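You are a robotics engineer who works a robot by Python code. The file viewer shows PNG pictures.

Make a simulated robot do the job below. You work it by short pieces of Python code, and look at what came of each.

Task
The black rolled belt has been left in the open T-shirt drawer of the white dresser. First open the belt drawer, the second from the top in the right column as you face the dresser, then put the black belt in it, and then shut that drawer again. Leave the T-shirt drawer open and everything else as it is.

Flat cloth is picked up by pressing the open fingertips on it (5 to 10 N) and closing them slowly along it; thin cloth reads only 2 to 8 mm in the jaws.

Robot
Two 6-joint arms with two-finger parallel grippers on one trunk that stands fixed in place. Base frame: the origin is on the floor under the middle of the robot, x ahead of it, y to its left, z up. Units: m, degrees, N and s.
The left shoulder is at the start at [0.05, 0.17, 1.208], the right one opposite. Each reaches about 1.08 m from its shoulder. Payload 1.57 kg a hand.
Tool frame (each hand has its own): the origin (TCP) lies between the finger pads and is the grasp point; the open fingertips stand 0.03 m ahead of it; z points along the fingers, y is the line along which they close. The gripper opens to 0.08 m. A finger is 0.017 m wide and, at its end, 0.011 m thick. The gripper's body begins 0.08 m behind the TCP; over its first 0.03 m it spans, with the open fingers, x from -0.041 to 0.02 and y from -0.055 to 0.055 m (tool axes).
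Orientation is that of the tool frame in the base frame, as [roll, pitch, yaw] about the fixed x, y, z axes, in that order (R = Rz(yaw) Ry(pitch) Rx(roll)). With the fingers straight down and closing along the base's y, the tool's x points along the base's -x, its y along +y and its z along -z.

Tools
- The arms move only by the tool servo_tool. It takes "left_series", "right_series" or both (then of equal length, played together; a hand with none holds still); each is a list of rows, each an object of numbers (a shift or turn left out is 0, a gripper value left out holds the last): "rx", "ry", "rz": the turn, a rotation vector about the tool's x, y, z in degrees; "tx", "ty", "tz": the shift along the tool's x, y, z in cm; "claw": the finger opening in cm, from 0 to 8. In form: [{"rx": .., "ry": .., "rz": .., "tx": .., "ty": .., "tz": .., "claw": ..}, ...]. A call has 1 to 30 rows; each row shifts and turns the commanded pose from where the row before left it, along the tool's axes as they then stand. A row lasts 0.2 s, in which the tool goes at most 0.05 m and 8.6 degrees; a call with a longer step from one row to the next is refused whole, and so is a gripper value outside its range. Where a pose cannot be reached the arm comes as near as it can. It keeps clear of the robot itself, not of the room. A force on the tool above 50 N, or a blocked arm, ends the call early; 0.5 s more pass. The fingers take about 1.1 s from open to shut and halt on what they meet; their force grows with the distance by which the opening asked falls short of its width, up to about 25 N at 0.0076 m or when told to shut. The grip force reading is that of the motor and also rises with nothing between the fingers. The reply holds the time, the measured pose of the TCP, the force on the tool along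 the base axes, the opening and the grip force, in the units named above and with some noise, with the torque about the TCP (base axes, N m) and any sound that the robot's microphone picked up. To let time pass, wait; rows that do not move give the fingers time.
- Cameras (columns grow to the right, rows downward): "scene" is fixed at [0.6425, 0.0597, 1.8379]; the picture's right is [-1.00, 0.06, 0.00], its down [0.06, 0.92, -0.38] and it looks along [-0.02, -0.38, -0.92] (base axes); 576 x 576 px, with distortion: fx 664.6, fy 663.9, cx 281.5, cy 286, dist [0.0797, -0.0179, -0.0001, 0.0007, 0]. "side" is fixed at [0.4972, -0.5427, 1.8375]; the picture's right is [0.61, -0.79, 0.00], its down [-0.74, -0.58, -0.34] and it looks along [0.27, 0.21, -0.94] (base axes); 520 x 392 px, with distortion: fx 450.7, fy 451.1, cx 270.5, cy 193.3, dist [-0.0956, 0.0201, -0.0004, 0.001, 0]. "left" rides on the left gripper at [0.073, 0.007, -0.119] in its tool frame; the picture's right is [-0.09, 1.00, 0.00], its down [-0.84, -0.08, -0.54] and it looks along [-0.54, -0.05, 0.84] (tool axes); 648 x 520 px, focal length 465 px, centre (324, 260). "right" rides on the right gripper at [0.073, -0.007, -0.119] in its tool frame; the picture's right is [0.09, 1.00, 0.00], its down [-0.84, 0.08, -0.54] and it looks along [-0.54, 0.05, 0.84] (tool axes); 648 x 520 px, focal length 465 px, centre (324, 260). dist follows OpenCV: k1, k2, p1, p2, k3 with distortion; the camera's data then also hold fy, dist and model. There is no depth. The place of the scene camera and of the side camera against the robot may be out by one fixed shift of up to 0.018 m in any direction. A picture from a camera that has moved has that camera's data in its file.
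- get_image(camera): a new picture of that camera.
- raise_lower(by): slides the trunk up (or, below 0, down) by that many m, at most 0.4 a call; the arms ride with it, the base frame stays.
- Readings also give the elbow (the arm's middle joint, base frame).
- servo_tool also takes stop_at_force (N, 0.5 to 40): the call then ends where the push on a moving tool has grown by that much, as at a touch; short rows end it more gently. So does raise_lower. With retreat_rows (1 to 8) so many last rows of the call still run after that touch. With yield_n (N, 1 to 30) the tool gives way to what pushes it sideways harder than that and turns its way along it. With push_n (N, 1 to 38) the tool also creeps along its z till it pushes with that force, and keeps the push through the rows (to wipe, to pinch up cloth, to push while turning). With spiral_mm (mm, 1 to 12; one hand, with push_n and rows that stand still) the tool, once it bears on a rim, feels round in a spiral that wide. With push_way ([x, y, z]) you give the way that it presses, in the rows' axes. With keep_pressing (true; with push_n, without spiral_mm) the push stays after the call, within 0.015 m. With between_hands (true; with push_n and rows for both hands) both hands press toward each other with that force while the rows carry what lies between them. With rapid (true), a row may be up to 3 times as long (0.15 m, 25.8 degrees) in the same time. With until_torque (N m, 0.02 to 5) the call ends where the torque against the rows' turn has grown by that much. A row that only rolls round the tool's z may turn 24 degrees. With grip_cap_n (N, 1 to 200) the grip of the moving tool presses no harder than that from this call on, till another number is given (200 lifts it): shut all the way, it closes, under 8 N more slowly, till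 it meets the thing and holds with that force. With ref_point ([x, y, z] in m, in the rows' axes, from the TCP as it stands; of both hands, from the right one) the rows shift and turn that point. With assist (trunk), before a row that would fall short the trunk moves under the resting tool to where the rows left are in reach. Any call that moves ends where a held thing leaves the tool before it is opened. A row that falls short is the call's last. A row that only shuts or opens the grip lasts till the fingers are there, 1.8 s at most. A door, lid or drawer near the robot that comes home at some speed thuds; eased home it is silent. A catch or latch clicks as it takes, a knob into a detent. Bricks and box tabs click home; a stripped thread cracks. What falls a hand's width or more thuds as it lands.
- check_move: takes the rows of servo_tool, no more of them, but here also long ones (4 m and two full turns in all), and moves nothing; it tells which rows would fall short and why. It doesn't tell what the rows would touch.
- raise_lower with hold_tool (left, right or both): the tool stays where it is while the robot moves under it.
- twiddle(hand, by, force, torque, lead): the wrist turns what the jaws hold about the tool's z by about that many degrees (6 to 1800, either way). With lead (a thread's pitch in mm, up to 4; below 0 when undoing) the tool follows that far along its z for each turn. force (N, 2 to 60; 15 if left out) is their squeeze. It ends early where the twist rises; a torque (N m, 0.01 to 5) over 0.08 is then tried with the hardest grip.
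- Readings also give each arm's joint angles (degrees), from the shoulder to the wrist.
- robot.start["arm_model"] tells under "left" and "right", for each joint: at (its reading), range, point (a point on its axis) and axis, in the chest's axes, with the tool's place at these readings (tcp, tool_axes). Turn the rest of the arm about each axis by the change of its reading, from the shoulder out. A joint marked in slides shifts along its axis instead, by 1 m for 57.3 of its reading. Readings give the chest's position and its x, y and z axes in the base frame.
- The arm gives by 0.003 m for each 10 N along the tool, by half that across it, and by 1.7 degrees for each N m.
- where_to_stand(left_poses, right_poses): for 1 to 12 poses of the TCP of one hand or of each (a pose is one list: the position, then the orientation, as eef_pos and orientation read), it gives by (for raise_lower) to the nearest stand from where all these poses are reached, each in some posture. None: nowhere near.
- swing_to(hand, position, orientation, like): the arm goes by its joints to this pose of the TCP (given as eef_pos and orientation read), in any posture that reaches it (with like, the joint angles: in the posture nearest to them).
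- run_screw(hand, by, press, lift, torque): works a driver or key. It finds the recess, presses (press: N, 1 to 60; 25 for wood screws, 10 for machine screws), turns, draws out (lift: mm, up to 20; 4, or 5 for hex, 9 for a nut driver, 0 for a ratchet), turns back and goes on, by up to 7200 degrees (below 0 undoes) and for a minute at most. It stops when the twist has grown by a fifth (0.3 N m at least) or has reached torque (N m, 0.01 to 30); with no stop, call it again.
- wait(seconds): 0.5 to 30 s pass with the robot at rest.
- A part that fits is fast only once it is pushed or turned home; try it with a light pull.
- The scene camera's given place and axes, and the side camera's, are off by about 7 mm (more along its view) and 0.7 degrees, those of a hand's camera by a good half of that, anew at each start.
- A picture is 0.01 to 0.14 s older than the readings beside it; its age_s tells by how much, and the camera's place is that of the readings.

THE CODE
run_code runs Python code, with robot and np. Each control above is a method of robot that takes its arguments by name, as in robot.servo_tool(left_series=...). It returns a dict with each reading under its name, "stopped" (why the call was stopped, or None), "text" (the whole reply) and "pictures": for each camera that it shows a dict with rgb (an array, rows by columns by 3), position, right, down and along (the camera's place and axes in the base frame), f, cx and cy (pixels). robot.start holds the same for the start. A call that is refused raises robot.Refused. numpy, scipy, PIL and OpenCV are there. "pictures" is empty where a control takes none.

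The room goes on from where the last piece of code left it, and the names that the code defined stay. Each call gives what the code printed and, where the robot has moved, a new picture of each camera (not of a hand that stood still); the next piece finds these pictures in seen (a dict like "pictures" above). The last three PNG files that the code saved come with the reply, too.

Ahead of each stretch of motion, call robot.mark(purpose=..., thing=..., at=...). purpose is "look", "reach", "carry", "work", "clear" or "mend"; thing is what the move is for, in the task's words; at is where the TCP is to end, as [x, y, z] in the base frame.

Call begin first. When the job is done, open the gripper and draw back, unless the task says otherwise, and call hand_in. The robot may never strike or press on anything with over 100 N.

Request:
begin()

```text
The code runs in /workdir/runs/start0.
clock: 0.0
left_eef_pos: [0.7932, 0.1684, 0.9866]
left_orientation: [180.0, 0.1, 180.0]
left_wrist_force: [0.9, 0.4, 0.5]
left_moment: [0.0, 0.03, 0.03]
left_width: 0.0797
left_gripper_force: 0.1
left_joint angles: [0.0, 0.0, 9.1, 10.6, 0.0, -90.0, 0.0]
left_elbow: [0.6914, 0.1699, 1.2097]
right_eef_pos: [0.4386, -0.5626, 0.9858]
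right_orientation: [180.0, -0.2, -180.0]
right_wrist_force: [0.6, -0.2, 0.1]
right_moment: [-0.02, 0.03, -0.06]
right_width: 0.0801
right_gripper_force: 0.0
right_joint angles: [45.2, 0.0, 6.0, 2.6, -0.1, -90.0, -45.2]
right_elbow: [0.3662, -0.4889, 1.2108]
trunk travel left (down, up): [-0.713, 0.257]
chest position: [0.0009, -0.0009, 1.2076]
chest axes: [[1.0, -0.0002, -0.0005], [0.0002, 1.0, 0.0005], [0.0005, -0.0005, 1.0]]
at 0 s; pictures: scene, right, left, side
```

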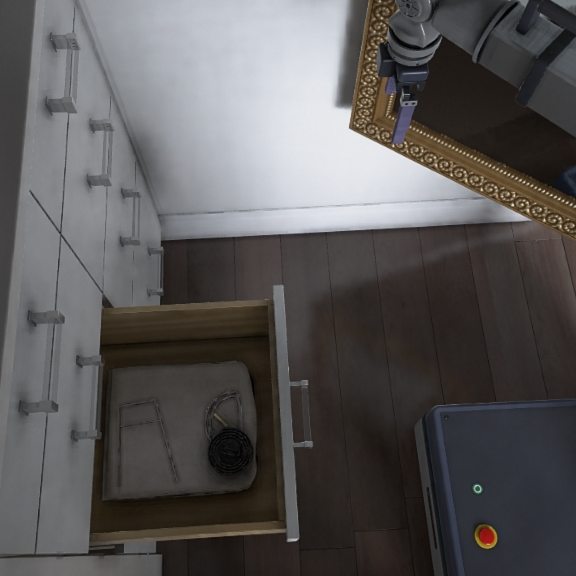

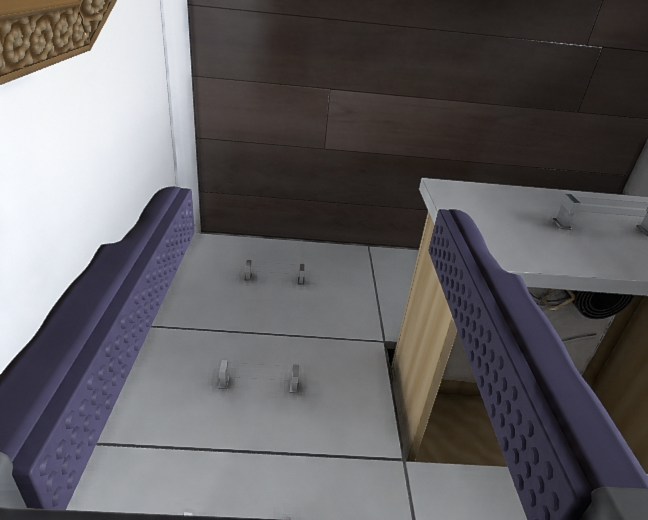

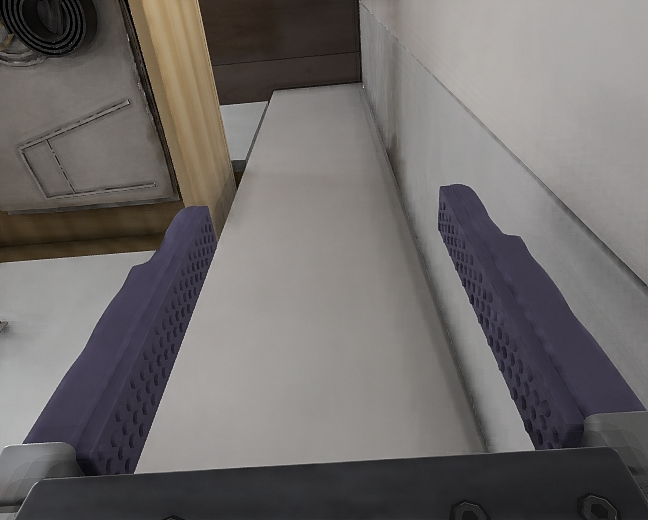

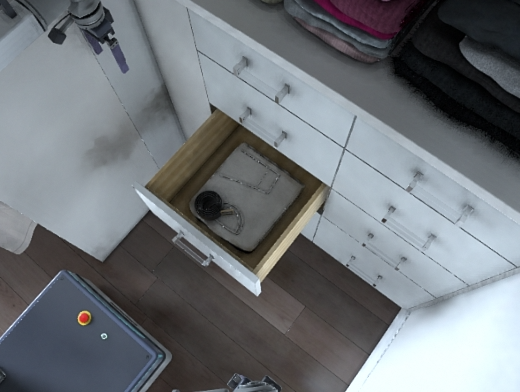

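```python
from PIL import Image
import json
S=robot.start
print(S.keys())
print(S['text'])
print(json.dumps(S['arm_model'],default=lambda o:np.asarray(o).tolist()))
for k,p in S['pictures'].items():
    print(k,{a:(b if a!='rgb' else b.shape) for a,b in p.items()})
def save(p,name,s=2,box=None,gam=1):
    im=p['rgb'] if isinstance(p,dict) else p
    im=(255*(im/255.)**gam).astype(np.uint8)
    im=Image.fromarray(im)
    if box: im=im.crop(box)
    im=im.resize((int(im.width*s),int(im.height*s)),Image.BICUBIC); im.save(name)
save(S['pictures']['scene'],'a.png',2,gam=.7)
save(S['pictures']['side'],'b.png',2.5,gam=.8)
```

```text
dict_keys(['stopped', 'text', 'clock', 'left_eef_pos', 'left_orientation', 'left_wrist_force', 'left_moment', 'left_width', 'left_gripper_force', 'left_joint angles', 'left_elbow', 'right_eef_pos', 'right_orientation', 'right_wrist_force', 'right_moment', 'right_width', 'right_gripper_force', 'right_joint angles', 'right_elbow', 'trunk travel left (down, up)', 'chest position', 'chest axes', 'pictures', 'arm_model'])
clock: 0.0
left_eef_pos: [0.7932, 0.1684, 0.9866]
left_orientation: [180.0, 0.1, 180.0]
left_wrist_force: [0.9, 0.4, 0.5]
left_moment: [0.0, 0.03, 0.03]
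left_width: 0.0797
left_gripper_force: 0.1
left_joint angles: [0.0, 0.0, 9.1, 10.6, 0.0, -90.0, 0.0]
left_elbow: [0.6914, 0.1699, 1.2097]
right_eef_pos: [0.4386, -0.5626, 0.9858]
right_orientation: [180.0, -0.2, -180.0]
right_wrist_force: [0.6, -0.2, 0.1]
right_moment: [-0.02, 0.03, -0.06]
right_width: 0.0801
right_gripper_force: 0.0
right_joint angles: [45.2, 0.0, 6.0, 2.6, -0.1, -90.0, -45.2]
right_elbow: [0.3662, -0.4889, 1.2108]
trunk travel left (down, up): [-0.713, 0.257]
chest position: [0.0009, -0.0009, 1.2076]
chest axes: [[1.0, -0.0002, -0.0005], [0.0002, 1.0, 0.0005], [0.0005, -0.0005, 1.0]]
{"left": {"at": [0.0, 0.0, 9.06, 10.57, 0.0, -90.0, 0.0], "range": [[-107.0, 107.0], [0.0, 0.0], [0.0, 14.0], [0.0, 14.0], [-164.0, 164.0], [-115.0, 115.0], [-172.0, 172.0]], "point": [[0.0495, 0.1706, -0.1094], [0.0494, 0.1707, 0.0006], [0.4876, 0.1707, 0.0008], [0.692, 0.1707, 0.0009], [0.692, 0.1707, 0.0009], [0.792, 0.1707, 0.001], [0.792, 0.1706, -0.064]], "axis": [[-0.0005, 0.0005, 1.0], [0.0, 0.0, 0.0], [1.0, 0.0, 0.0005], [1.0, 0.0, 0.0005], [-1.0, 0.0, -0.0005], [0.0, -1.0, 0.0005], [-0.0004, 0.0005, 1.0]], "slides": [false, false, true, true, false, false, false], "tcp": [0.7921, 0.1706, -0.219], "tool_axes": [[-1.0, 0.0, -0.0004], [0.0, 1.0, -0.0005], [0.0004, -0.0005, -1.0]]}, "right": {"at": [45.25, 0.0, 6.04, 2.58, -0.07, -89.97, -45.23], "range": [[-107.0, 107.0], [0.0, 0.0], [0.0, 14.0], [0.0, 14.0], [-164.0, 164.0], [-115.0, 115.0], [-172.0, 172.0]], "point": [[0.0495, -0.1694, -0.1092], [0.0494, -0.1693, 0.0008], [0.3207, -0.443, 0.0011], [0.3665, -0.4892, 0.0011], [0.3665, -0.4892, 0.0011], [0.4369, -0.5602, 0.0012], [0.4369, -0.5603, -0.0638]], "axis": [[0.0005, -0.0005, -1.0], [0.0, 0.0, 0.0], [0.704, -0.7102, 0.0007], [0.704, -0.7102, 0.0007], [0.704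, -0.7102, 0.0007], [-0.7102, -0.704, 0.0013], [-0.0001, -0.0018, -1.0]], "slides": [false, false, true, true, false, false, false], "tcp": [0.4369, -0.5606, -0.2188], "tool_axes": [[-1.0, 0.0003, 0.0001], [0.0003, 1.0, -0.0018], [-0.0001, -0.0018, -1.0]]}}
scene {'position': array([0.6425, 0.0597, 1.8379]), 'right': array([-0.9981,  0.061 ,  0.    ]), 'down': array([ 0.0564,  0.9226, -0.3816]), 'along': array([-0.0233, -0.3809, -0.9243]), 'f': 664.6, 'cx': 281.5, 'cy': 286.0, 'fy': 663.9, 'dist': array([ 0.0797, -0.0179, -0.0001,  0.0007,  0.    ]), 'model': 'radial', 'age_s': 0.114, 'rgb': (576, 576, 3)}
right {'position': array([ 0.3641, -0.5682,  1.1063]), 'right': array([-9.150e-02,  9.958e-01, -7.000e-04]), 'down': array([0.8376, 0.0773, 0.5407]), 'along': array([ 0.5385,  0.0489, -0.8412]), 'f': 464.8, 'cx': 324.0, 'cy': 260.0, 'age_s': 0.045, 'rgb': (520, 648, 3)}
left {'position': array([0.7213, 0.1762, 1.1067]), 'right': array([0.0927, 0.9957, 0.0014]), 'down': array([ 0.8368, -0.0787,  0.5419]), 'along': array([ 0.5397, -0.0489, -0.8404]), 'f': 464.8, 'cx': 324.0, 'cy': 260.0, 'age_s': 0.027, 'rgb': (520, 648, 3)}
side {'position': array([ 0.4972, -0.5427,  1.8375]), 'right': array([ 0.6123, -0.7907,  0.    ]), 'down': array([-0.7435, -0.5758, -0.3401]), 'along': array([ 0.2689,  0.2082, -0.9404]), 'f': 450.7, 'cx': 270.5, 'cy': 193.3, 'fy': 451.1, 'dist': array([-0.0956,  0.0201, -0.0004,  0.001 ,  0.    ]), 'model': 'radial', 'age_s': 0.059, 'rgb': (392, 520, 3)}
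at 0 s; pictures: a.png, b.png
```

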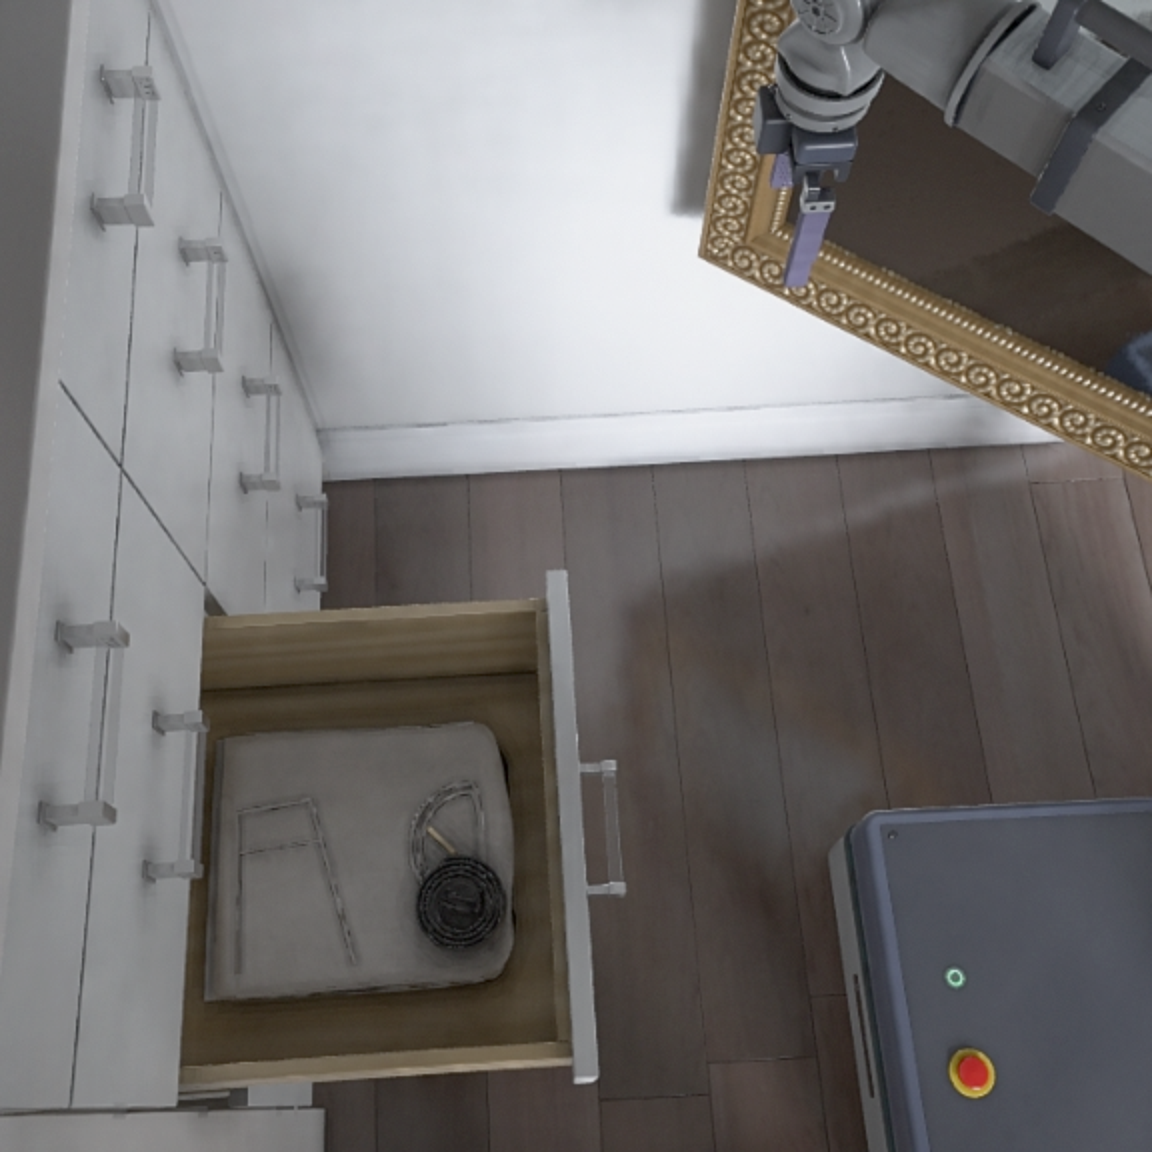

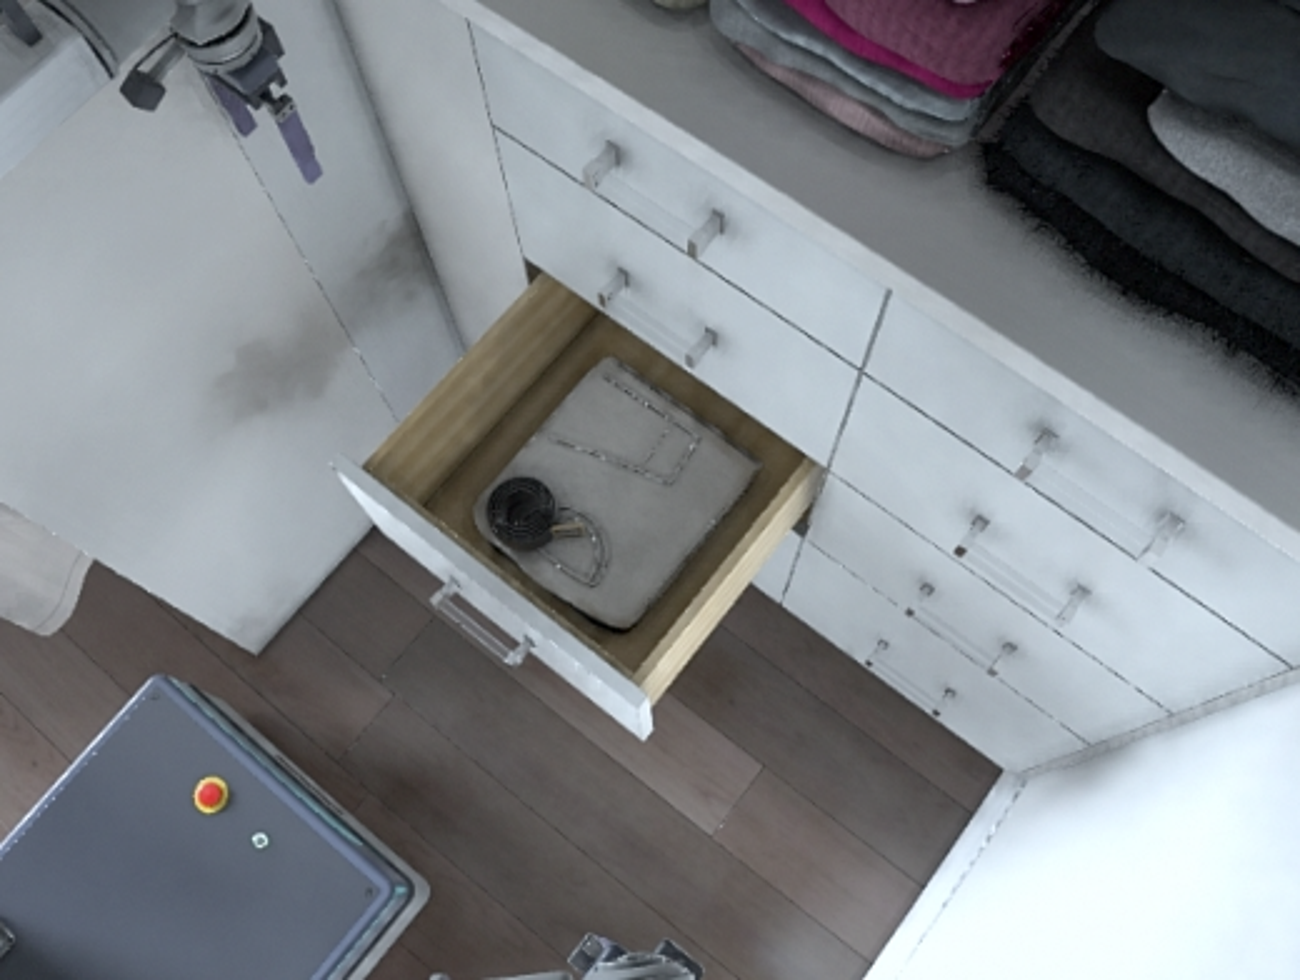

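```python
import cv2
P0=S['pictures']
def ray(p,u,v):
    K=np.array([[p['f'],0,p['cx']],[0,p.get('fy',p['f']),p['cy']],[0,0,1.]])
    d=np.array(p.get('dist',np.zeros(5)),float)
    n=cv2.undistortPoints(np.array([[[u,v]]],float),K,d)[0,0]
    r=n[0]*np.array(p['right'])+n[1]*np.array(p['down'])+np.array(p['along'])
    return np.array(p['position']),r/np.linalg.norm(r)
def proj(p,X):
    X=np.atleast_2d(X).astype(float)-p['position']
    c=np.stack([X@p['right'],X@p['down'],X@p['along']],1)
    K=np.array([[p['f'],0,p['cx']],[0,p.get('fy',p['f']),p['cy']],[0,0,1.]])
    d=np.array(p.get('dist',np.zeros(5)),float)
    return cv2.projectPoints(c,np.zeros(3),np.zeros(3),K,d)[0][:,0]
def tri(*obs):
    A=np.zeros((3,3));b=np.zeros(3);R=[]
    for p,u,v in obs:
        o,r=ray(p,u,v);M=np.eye(3)-np.outer(r,r);A+=M;b+=M@o;R.append((o,M))
    X=np.linalg.solve(A,b)
    return X.round(4),[round(float(np.linalg.norm(M@(X-o))),4) for o,M in R]
def hit(p,u,v,ax,val):
    o,r=ray(p,u,v);return (o+r*(val-o[ax])/r[ax]).round(4)
from PIL import ImageDraw
def crop(p,name,box,s=6,gam=1,step=10,pts=None):
    im=p['rgb']; im=(255*(im/255.)**gam).astype(np.uint8)
    im=Image.fromarray(im).crop(box); im=im.resize((im.width*s,im.height*s),Image.BICUBIC)
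    d=ImageDraw.Draw(im)
    for u in range((box[0]//step+1)*step,box[2],step):
        x=(u-box[0]+.5)*s; d.line([x,0,x,8],fill=(255,255,0)); d.text((x+2,8),str(u),fill=(255,255,0))
    for v in range((box[1]//step+1)*step,box[3],step):
        y=(v-box[1]+.5)*s; d.line([0,y,8,y],fill=(255,255,0)); d.text((10,y-5),str(v),fill=(255,255,0))
    if pts is not None:
        for u,v in pts:
            x=(u-box[0]+.5)*s;y=(v-box[1]+.5)*s; d.ellipse([x-3,y-3,x+3,y+3],outline=(255,0,0))
    im.save(name)
crop(P0['scene'],'a.png',(30,20,180,260),5,.8)
crop(P0['side'],'b.png',(330,150,500,310),7,1)
crop(P0['right'],'c.png',(140,220,440,520),4,1,20)
```

```text
at 0 s; pictures: a.png, b.png, c.png
```

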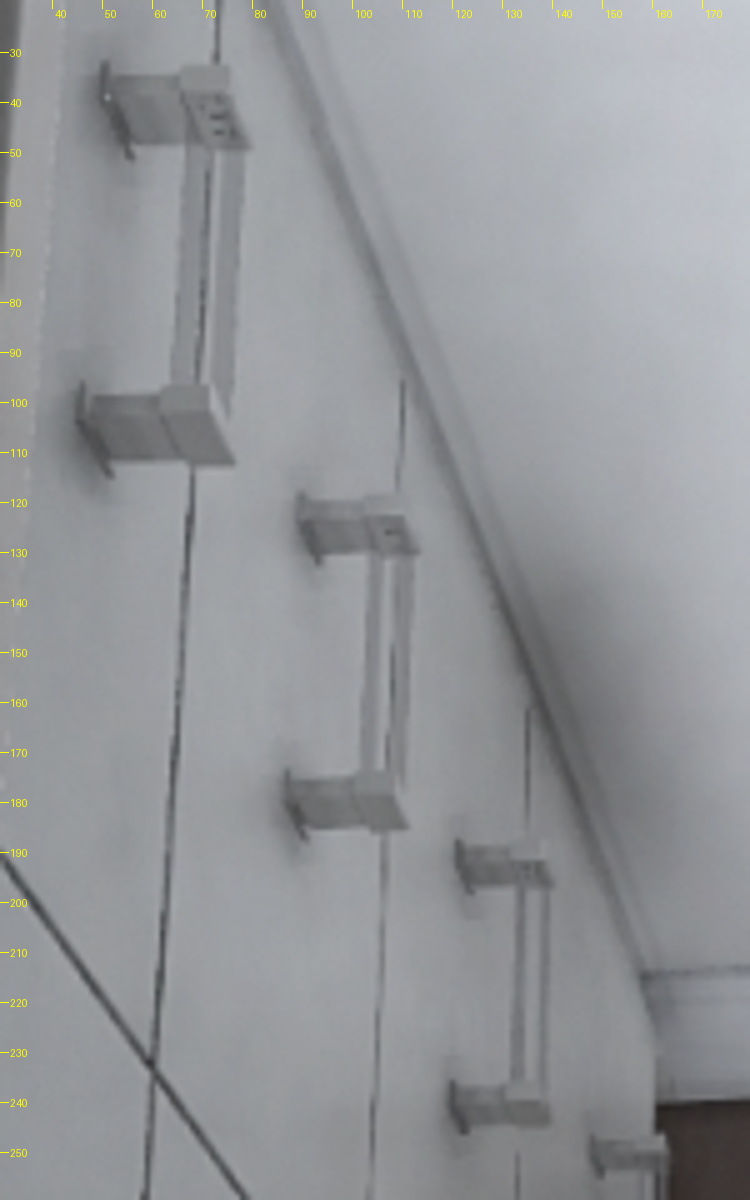

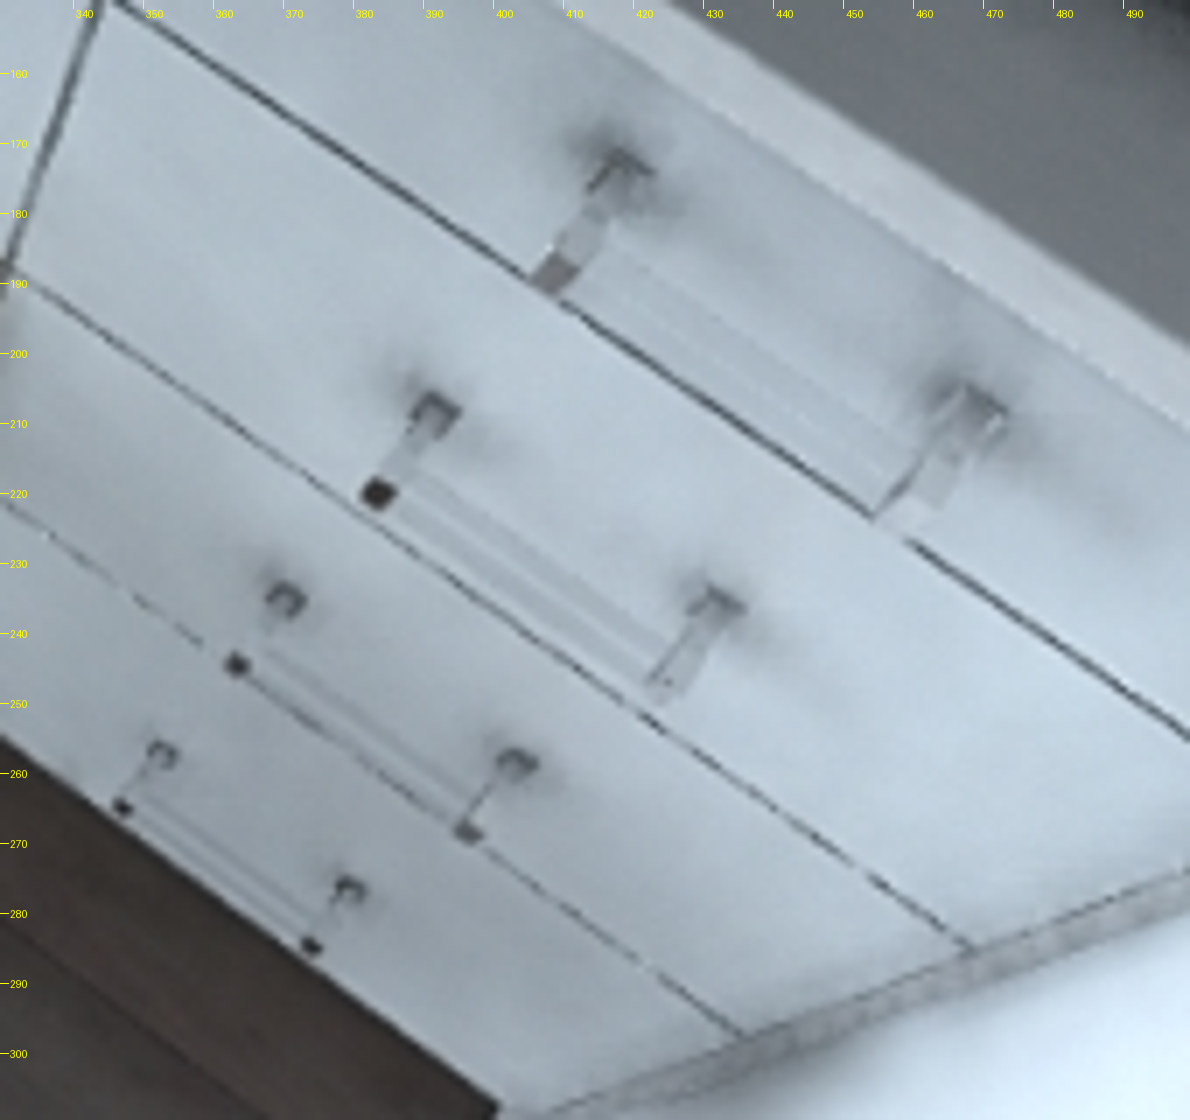

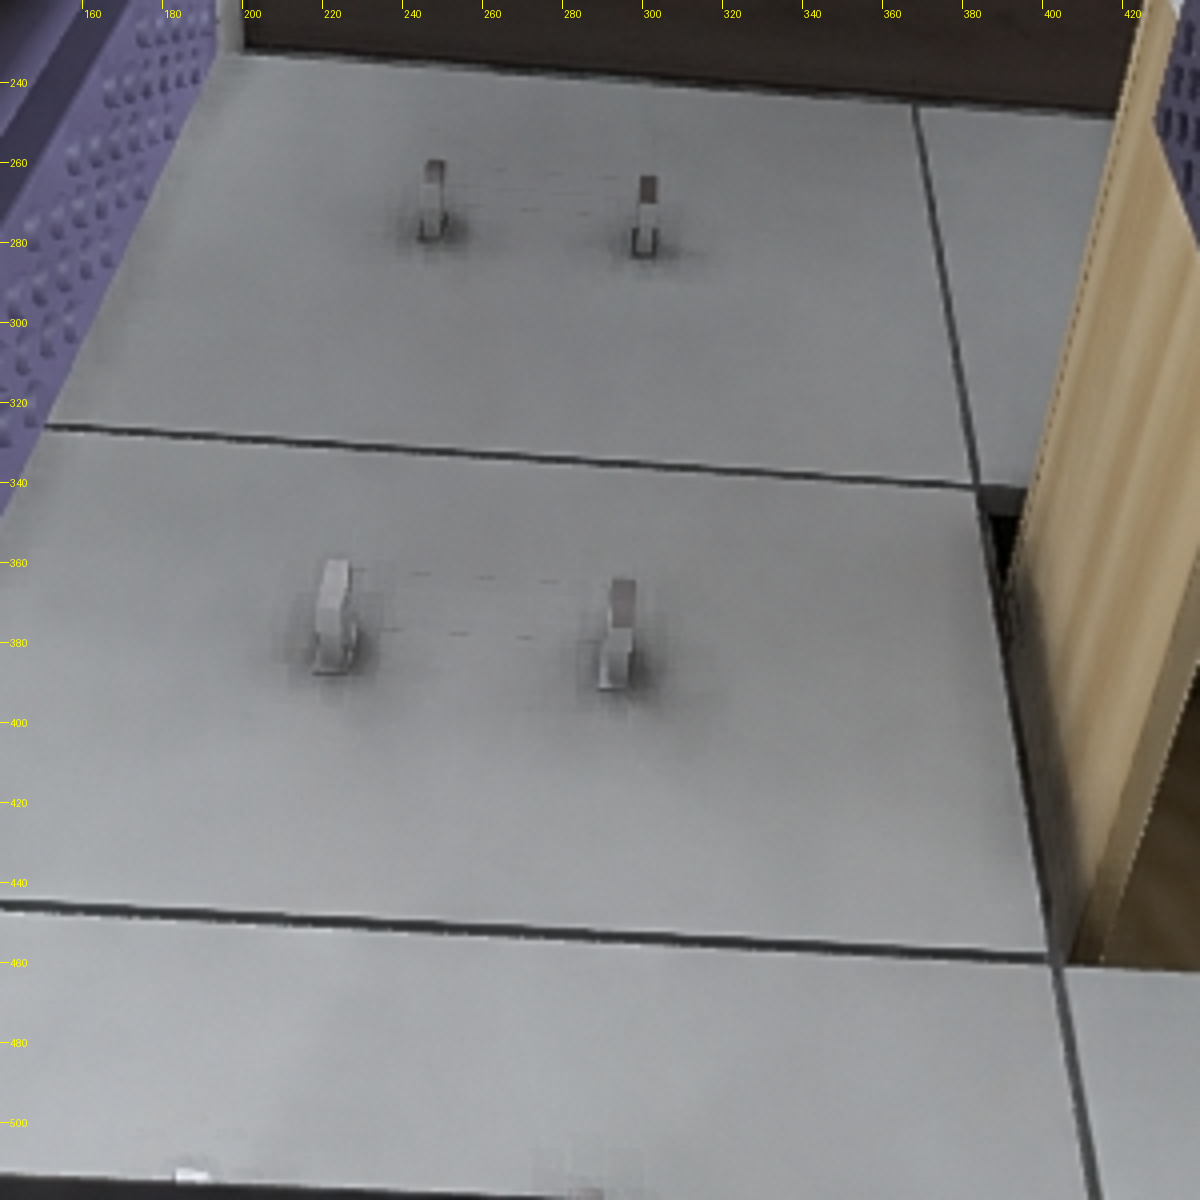

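```python
sc,sd,rc,lc=P0['scene'],P0['side'],P0['right'],P0['left']
print('d1 -y',tri((sc,73,44),(sd,458,222)),' +y',tri((sc,72,106),(sd,409,188.5)))
print('d2 -y',tri((sc,109,126.5),(sd,424.5,247.5)),' +y',tri((sc,107,181.5),(sd,383.5,220)))
print('d3 -y',tri((sc,137,194),(sd,396.3,268.3)),' +y',tri((sc,136,241),(sd,363.3,244.5)))
print('d3 -y',tri((sc,137,194),(sd,396.3,268.3),(rc,223.5,364)),' +y',tri((sc,136,241),(sd,363.3,244.5),(rc,295.3,370)))
print('d3 -y',tri((sc,137,194),(rc,223.5,364)),' +y',tri((sc,136,241),(rc,295.3,370)))
print('cross12',tri((sc,59.7,232.5),(sd,344.6,148)))
print('cross23',tri((sc,102.5,292),(sd,330.5,187.5),(rc,403.5,459)))
print('top of gap',tri((sc,30,190.5),(sd,355.5,116)))
crop(sc,'a.png',(180,370,320,500),8,.6)
crop(sd,'b.png',(120,160,280,310),7,.7)
crop(lc,'c.png',(0,0,240,280),4,.7,20)
```

```text
d1 -y (array([ 0.905 , -0.6807,  1.035 ]), [0.0072, 0.0072])  +y (array([ 0.9034, -0.5701,  1.0338]), [0.0054, 0.0054])
d2 -y (array([ 0.9032, -0.6827,  0.8302]), [0.0054, 0.0054])  +y (array([ 0.9031, -0.5709,  0.8258]), [0.0065, 0.0065])
d3 -y (array([ 0.9001, -0.6834,  0.5908]), [0.007, 0.007])  +y (array([ 0.8998, -0.571 ,  0.5916]), [0.0071, 0.0071])
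d3 -y (array([ 0.8993, -0.6801,  0.5917]), [0.0084, 0.0067, 0.0053])  +y (array([ 0.8986, -0.5681,  0.5945]), [0.0081, 0.0067, 0.0041])
d3 -y (array([ 0.9045, -0.6804,  0.5897]), [0.0059, 0.0059])  +y (array([ 0.9038, -0.5679,  0.5926]), [0.0051, 0.0051])
cross12 (array([ 0.9383, -0.4103,  0.9494]), [0.0048, 0.0048])
cross23 (array([ 0.9336, -0.4088,  0.7138]), [0.0056, 0.0041, 0.0036])
top of gap (array([ 0.9404, -0.4071,  1.0778]), [0.001, 0.001])
at 0 s; pictures: a.png, b.png, c.png
```

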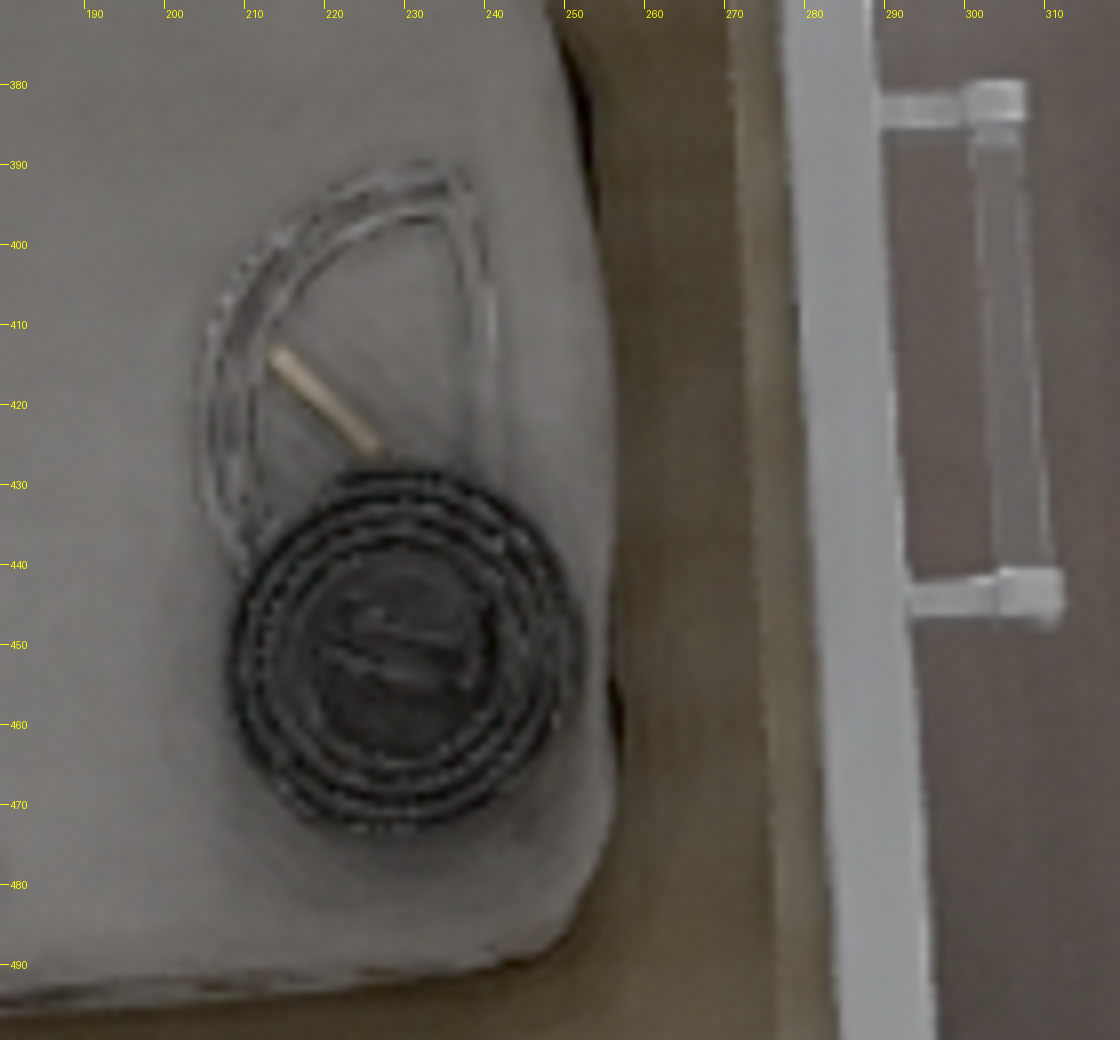

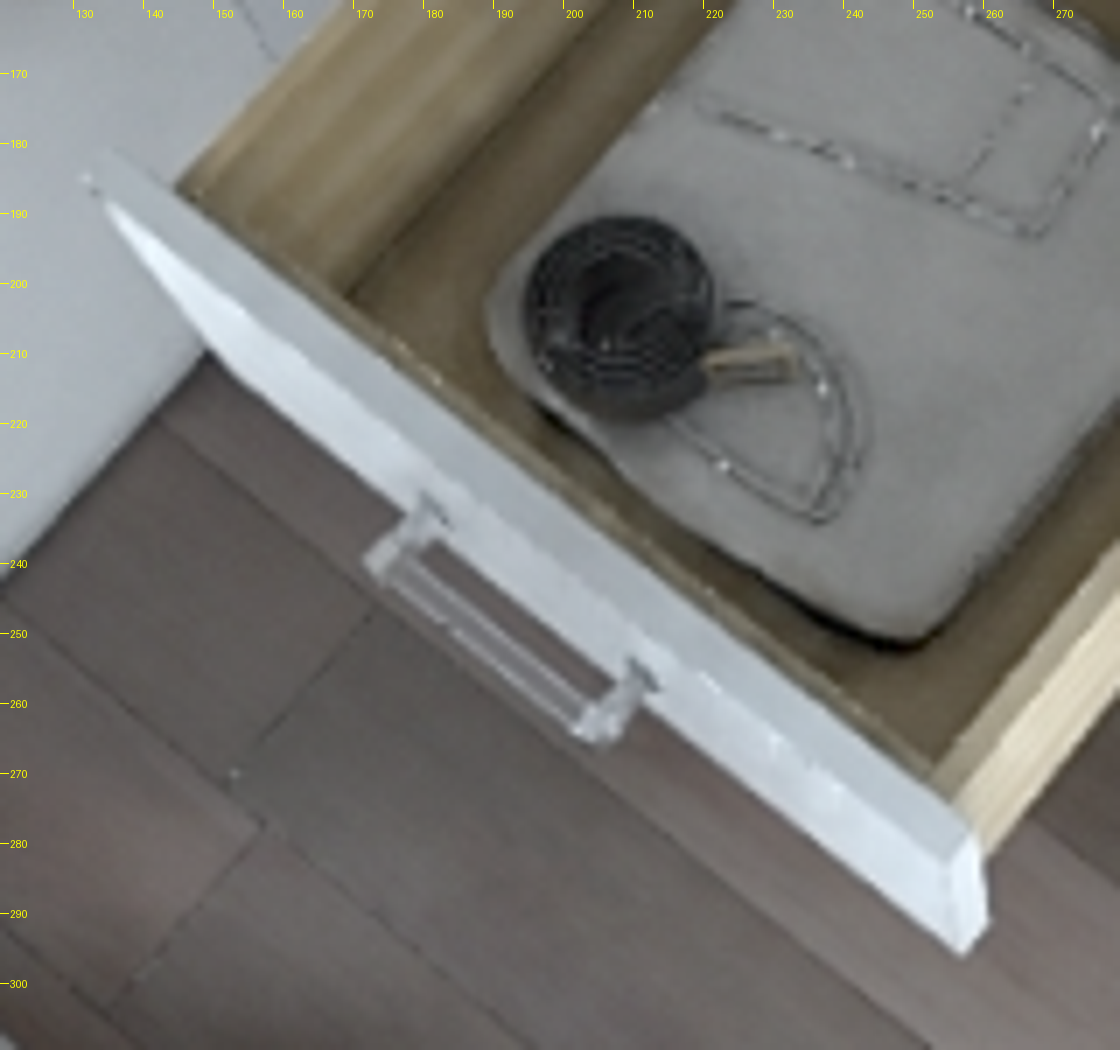

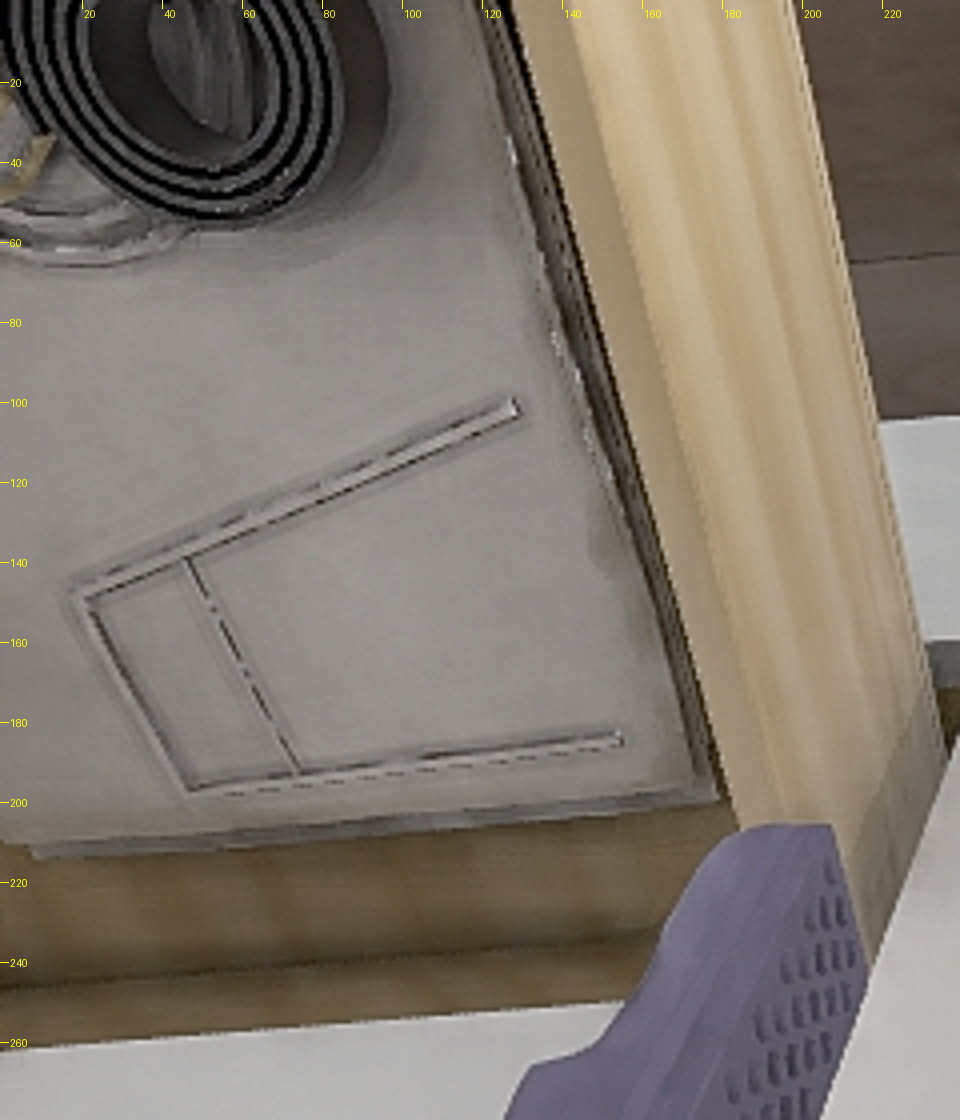

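```python
def avg(cam,n=6):
    ps=[robot.get_image(camera=cam)['pictures'][cam] for i in range(n)]
    p=dict(ps[-1]); p['rgb']=np.mean([q['rgb'].astype(float) for q in ps],0).round().astype(np.uint8)
    p['position']=np.mean([q['position'] for q in ps],0)
    for k in('right','down','along'): p[k]=np.mean([q[k] for q in ps],0)
    return p
sc,sd,rc,lc=[avg(c) for c in('scene','side','right','left')]
for p in (rc,lc): print(p['position'],p['along'])
crop(sc,'a.png',(70,270,330,560),4,.6,20)
crop(sd,'b.png',(180,90,350,270),6,.8)
crop(rc,'c.png',(400,150,648,400),4,.7,20)
```

```text
[ 0.3641 -0.5682  1.1063] [ 0.5385  0.0489 -0.8412]
[0.7213 0.1762 1.1067] [ 0.5397 -0.0489 -0.8404]
at 0 s; pictures: a.png, b.png, c.png
```

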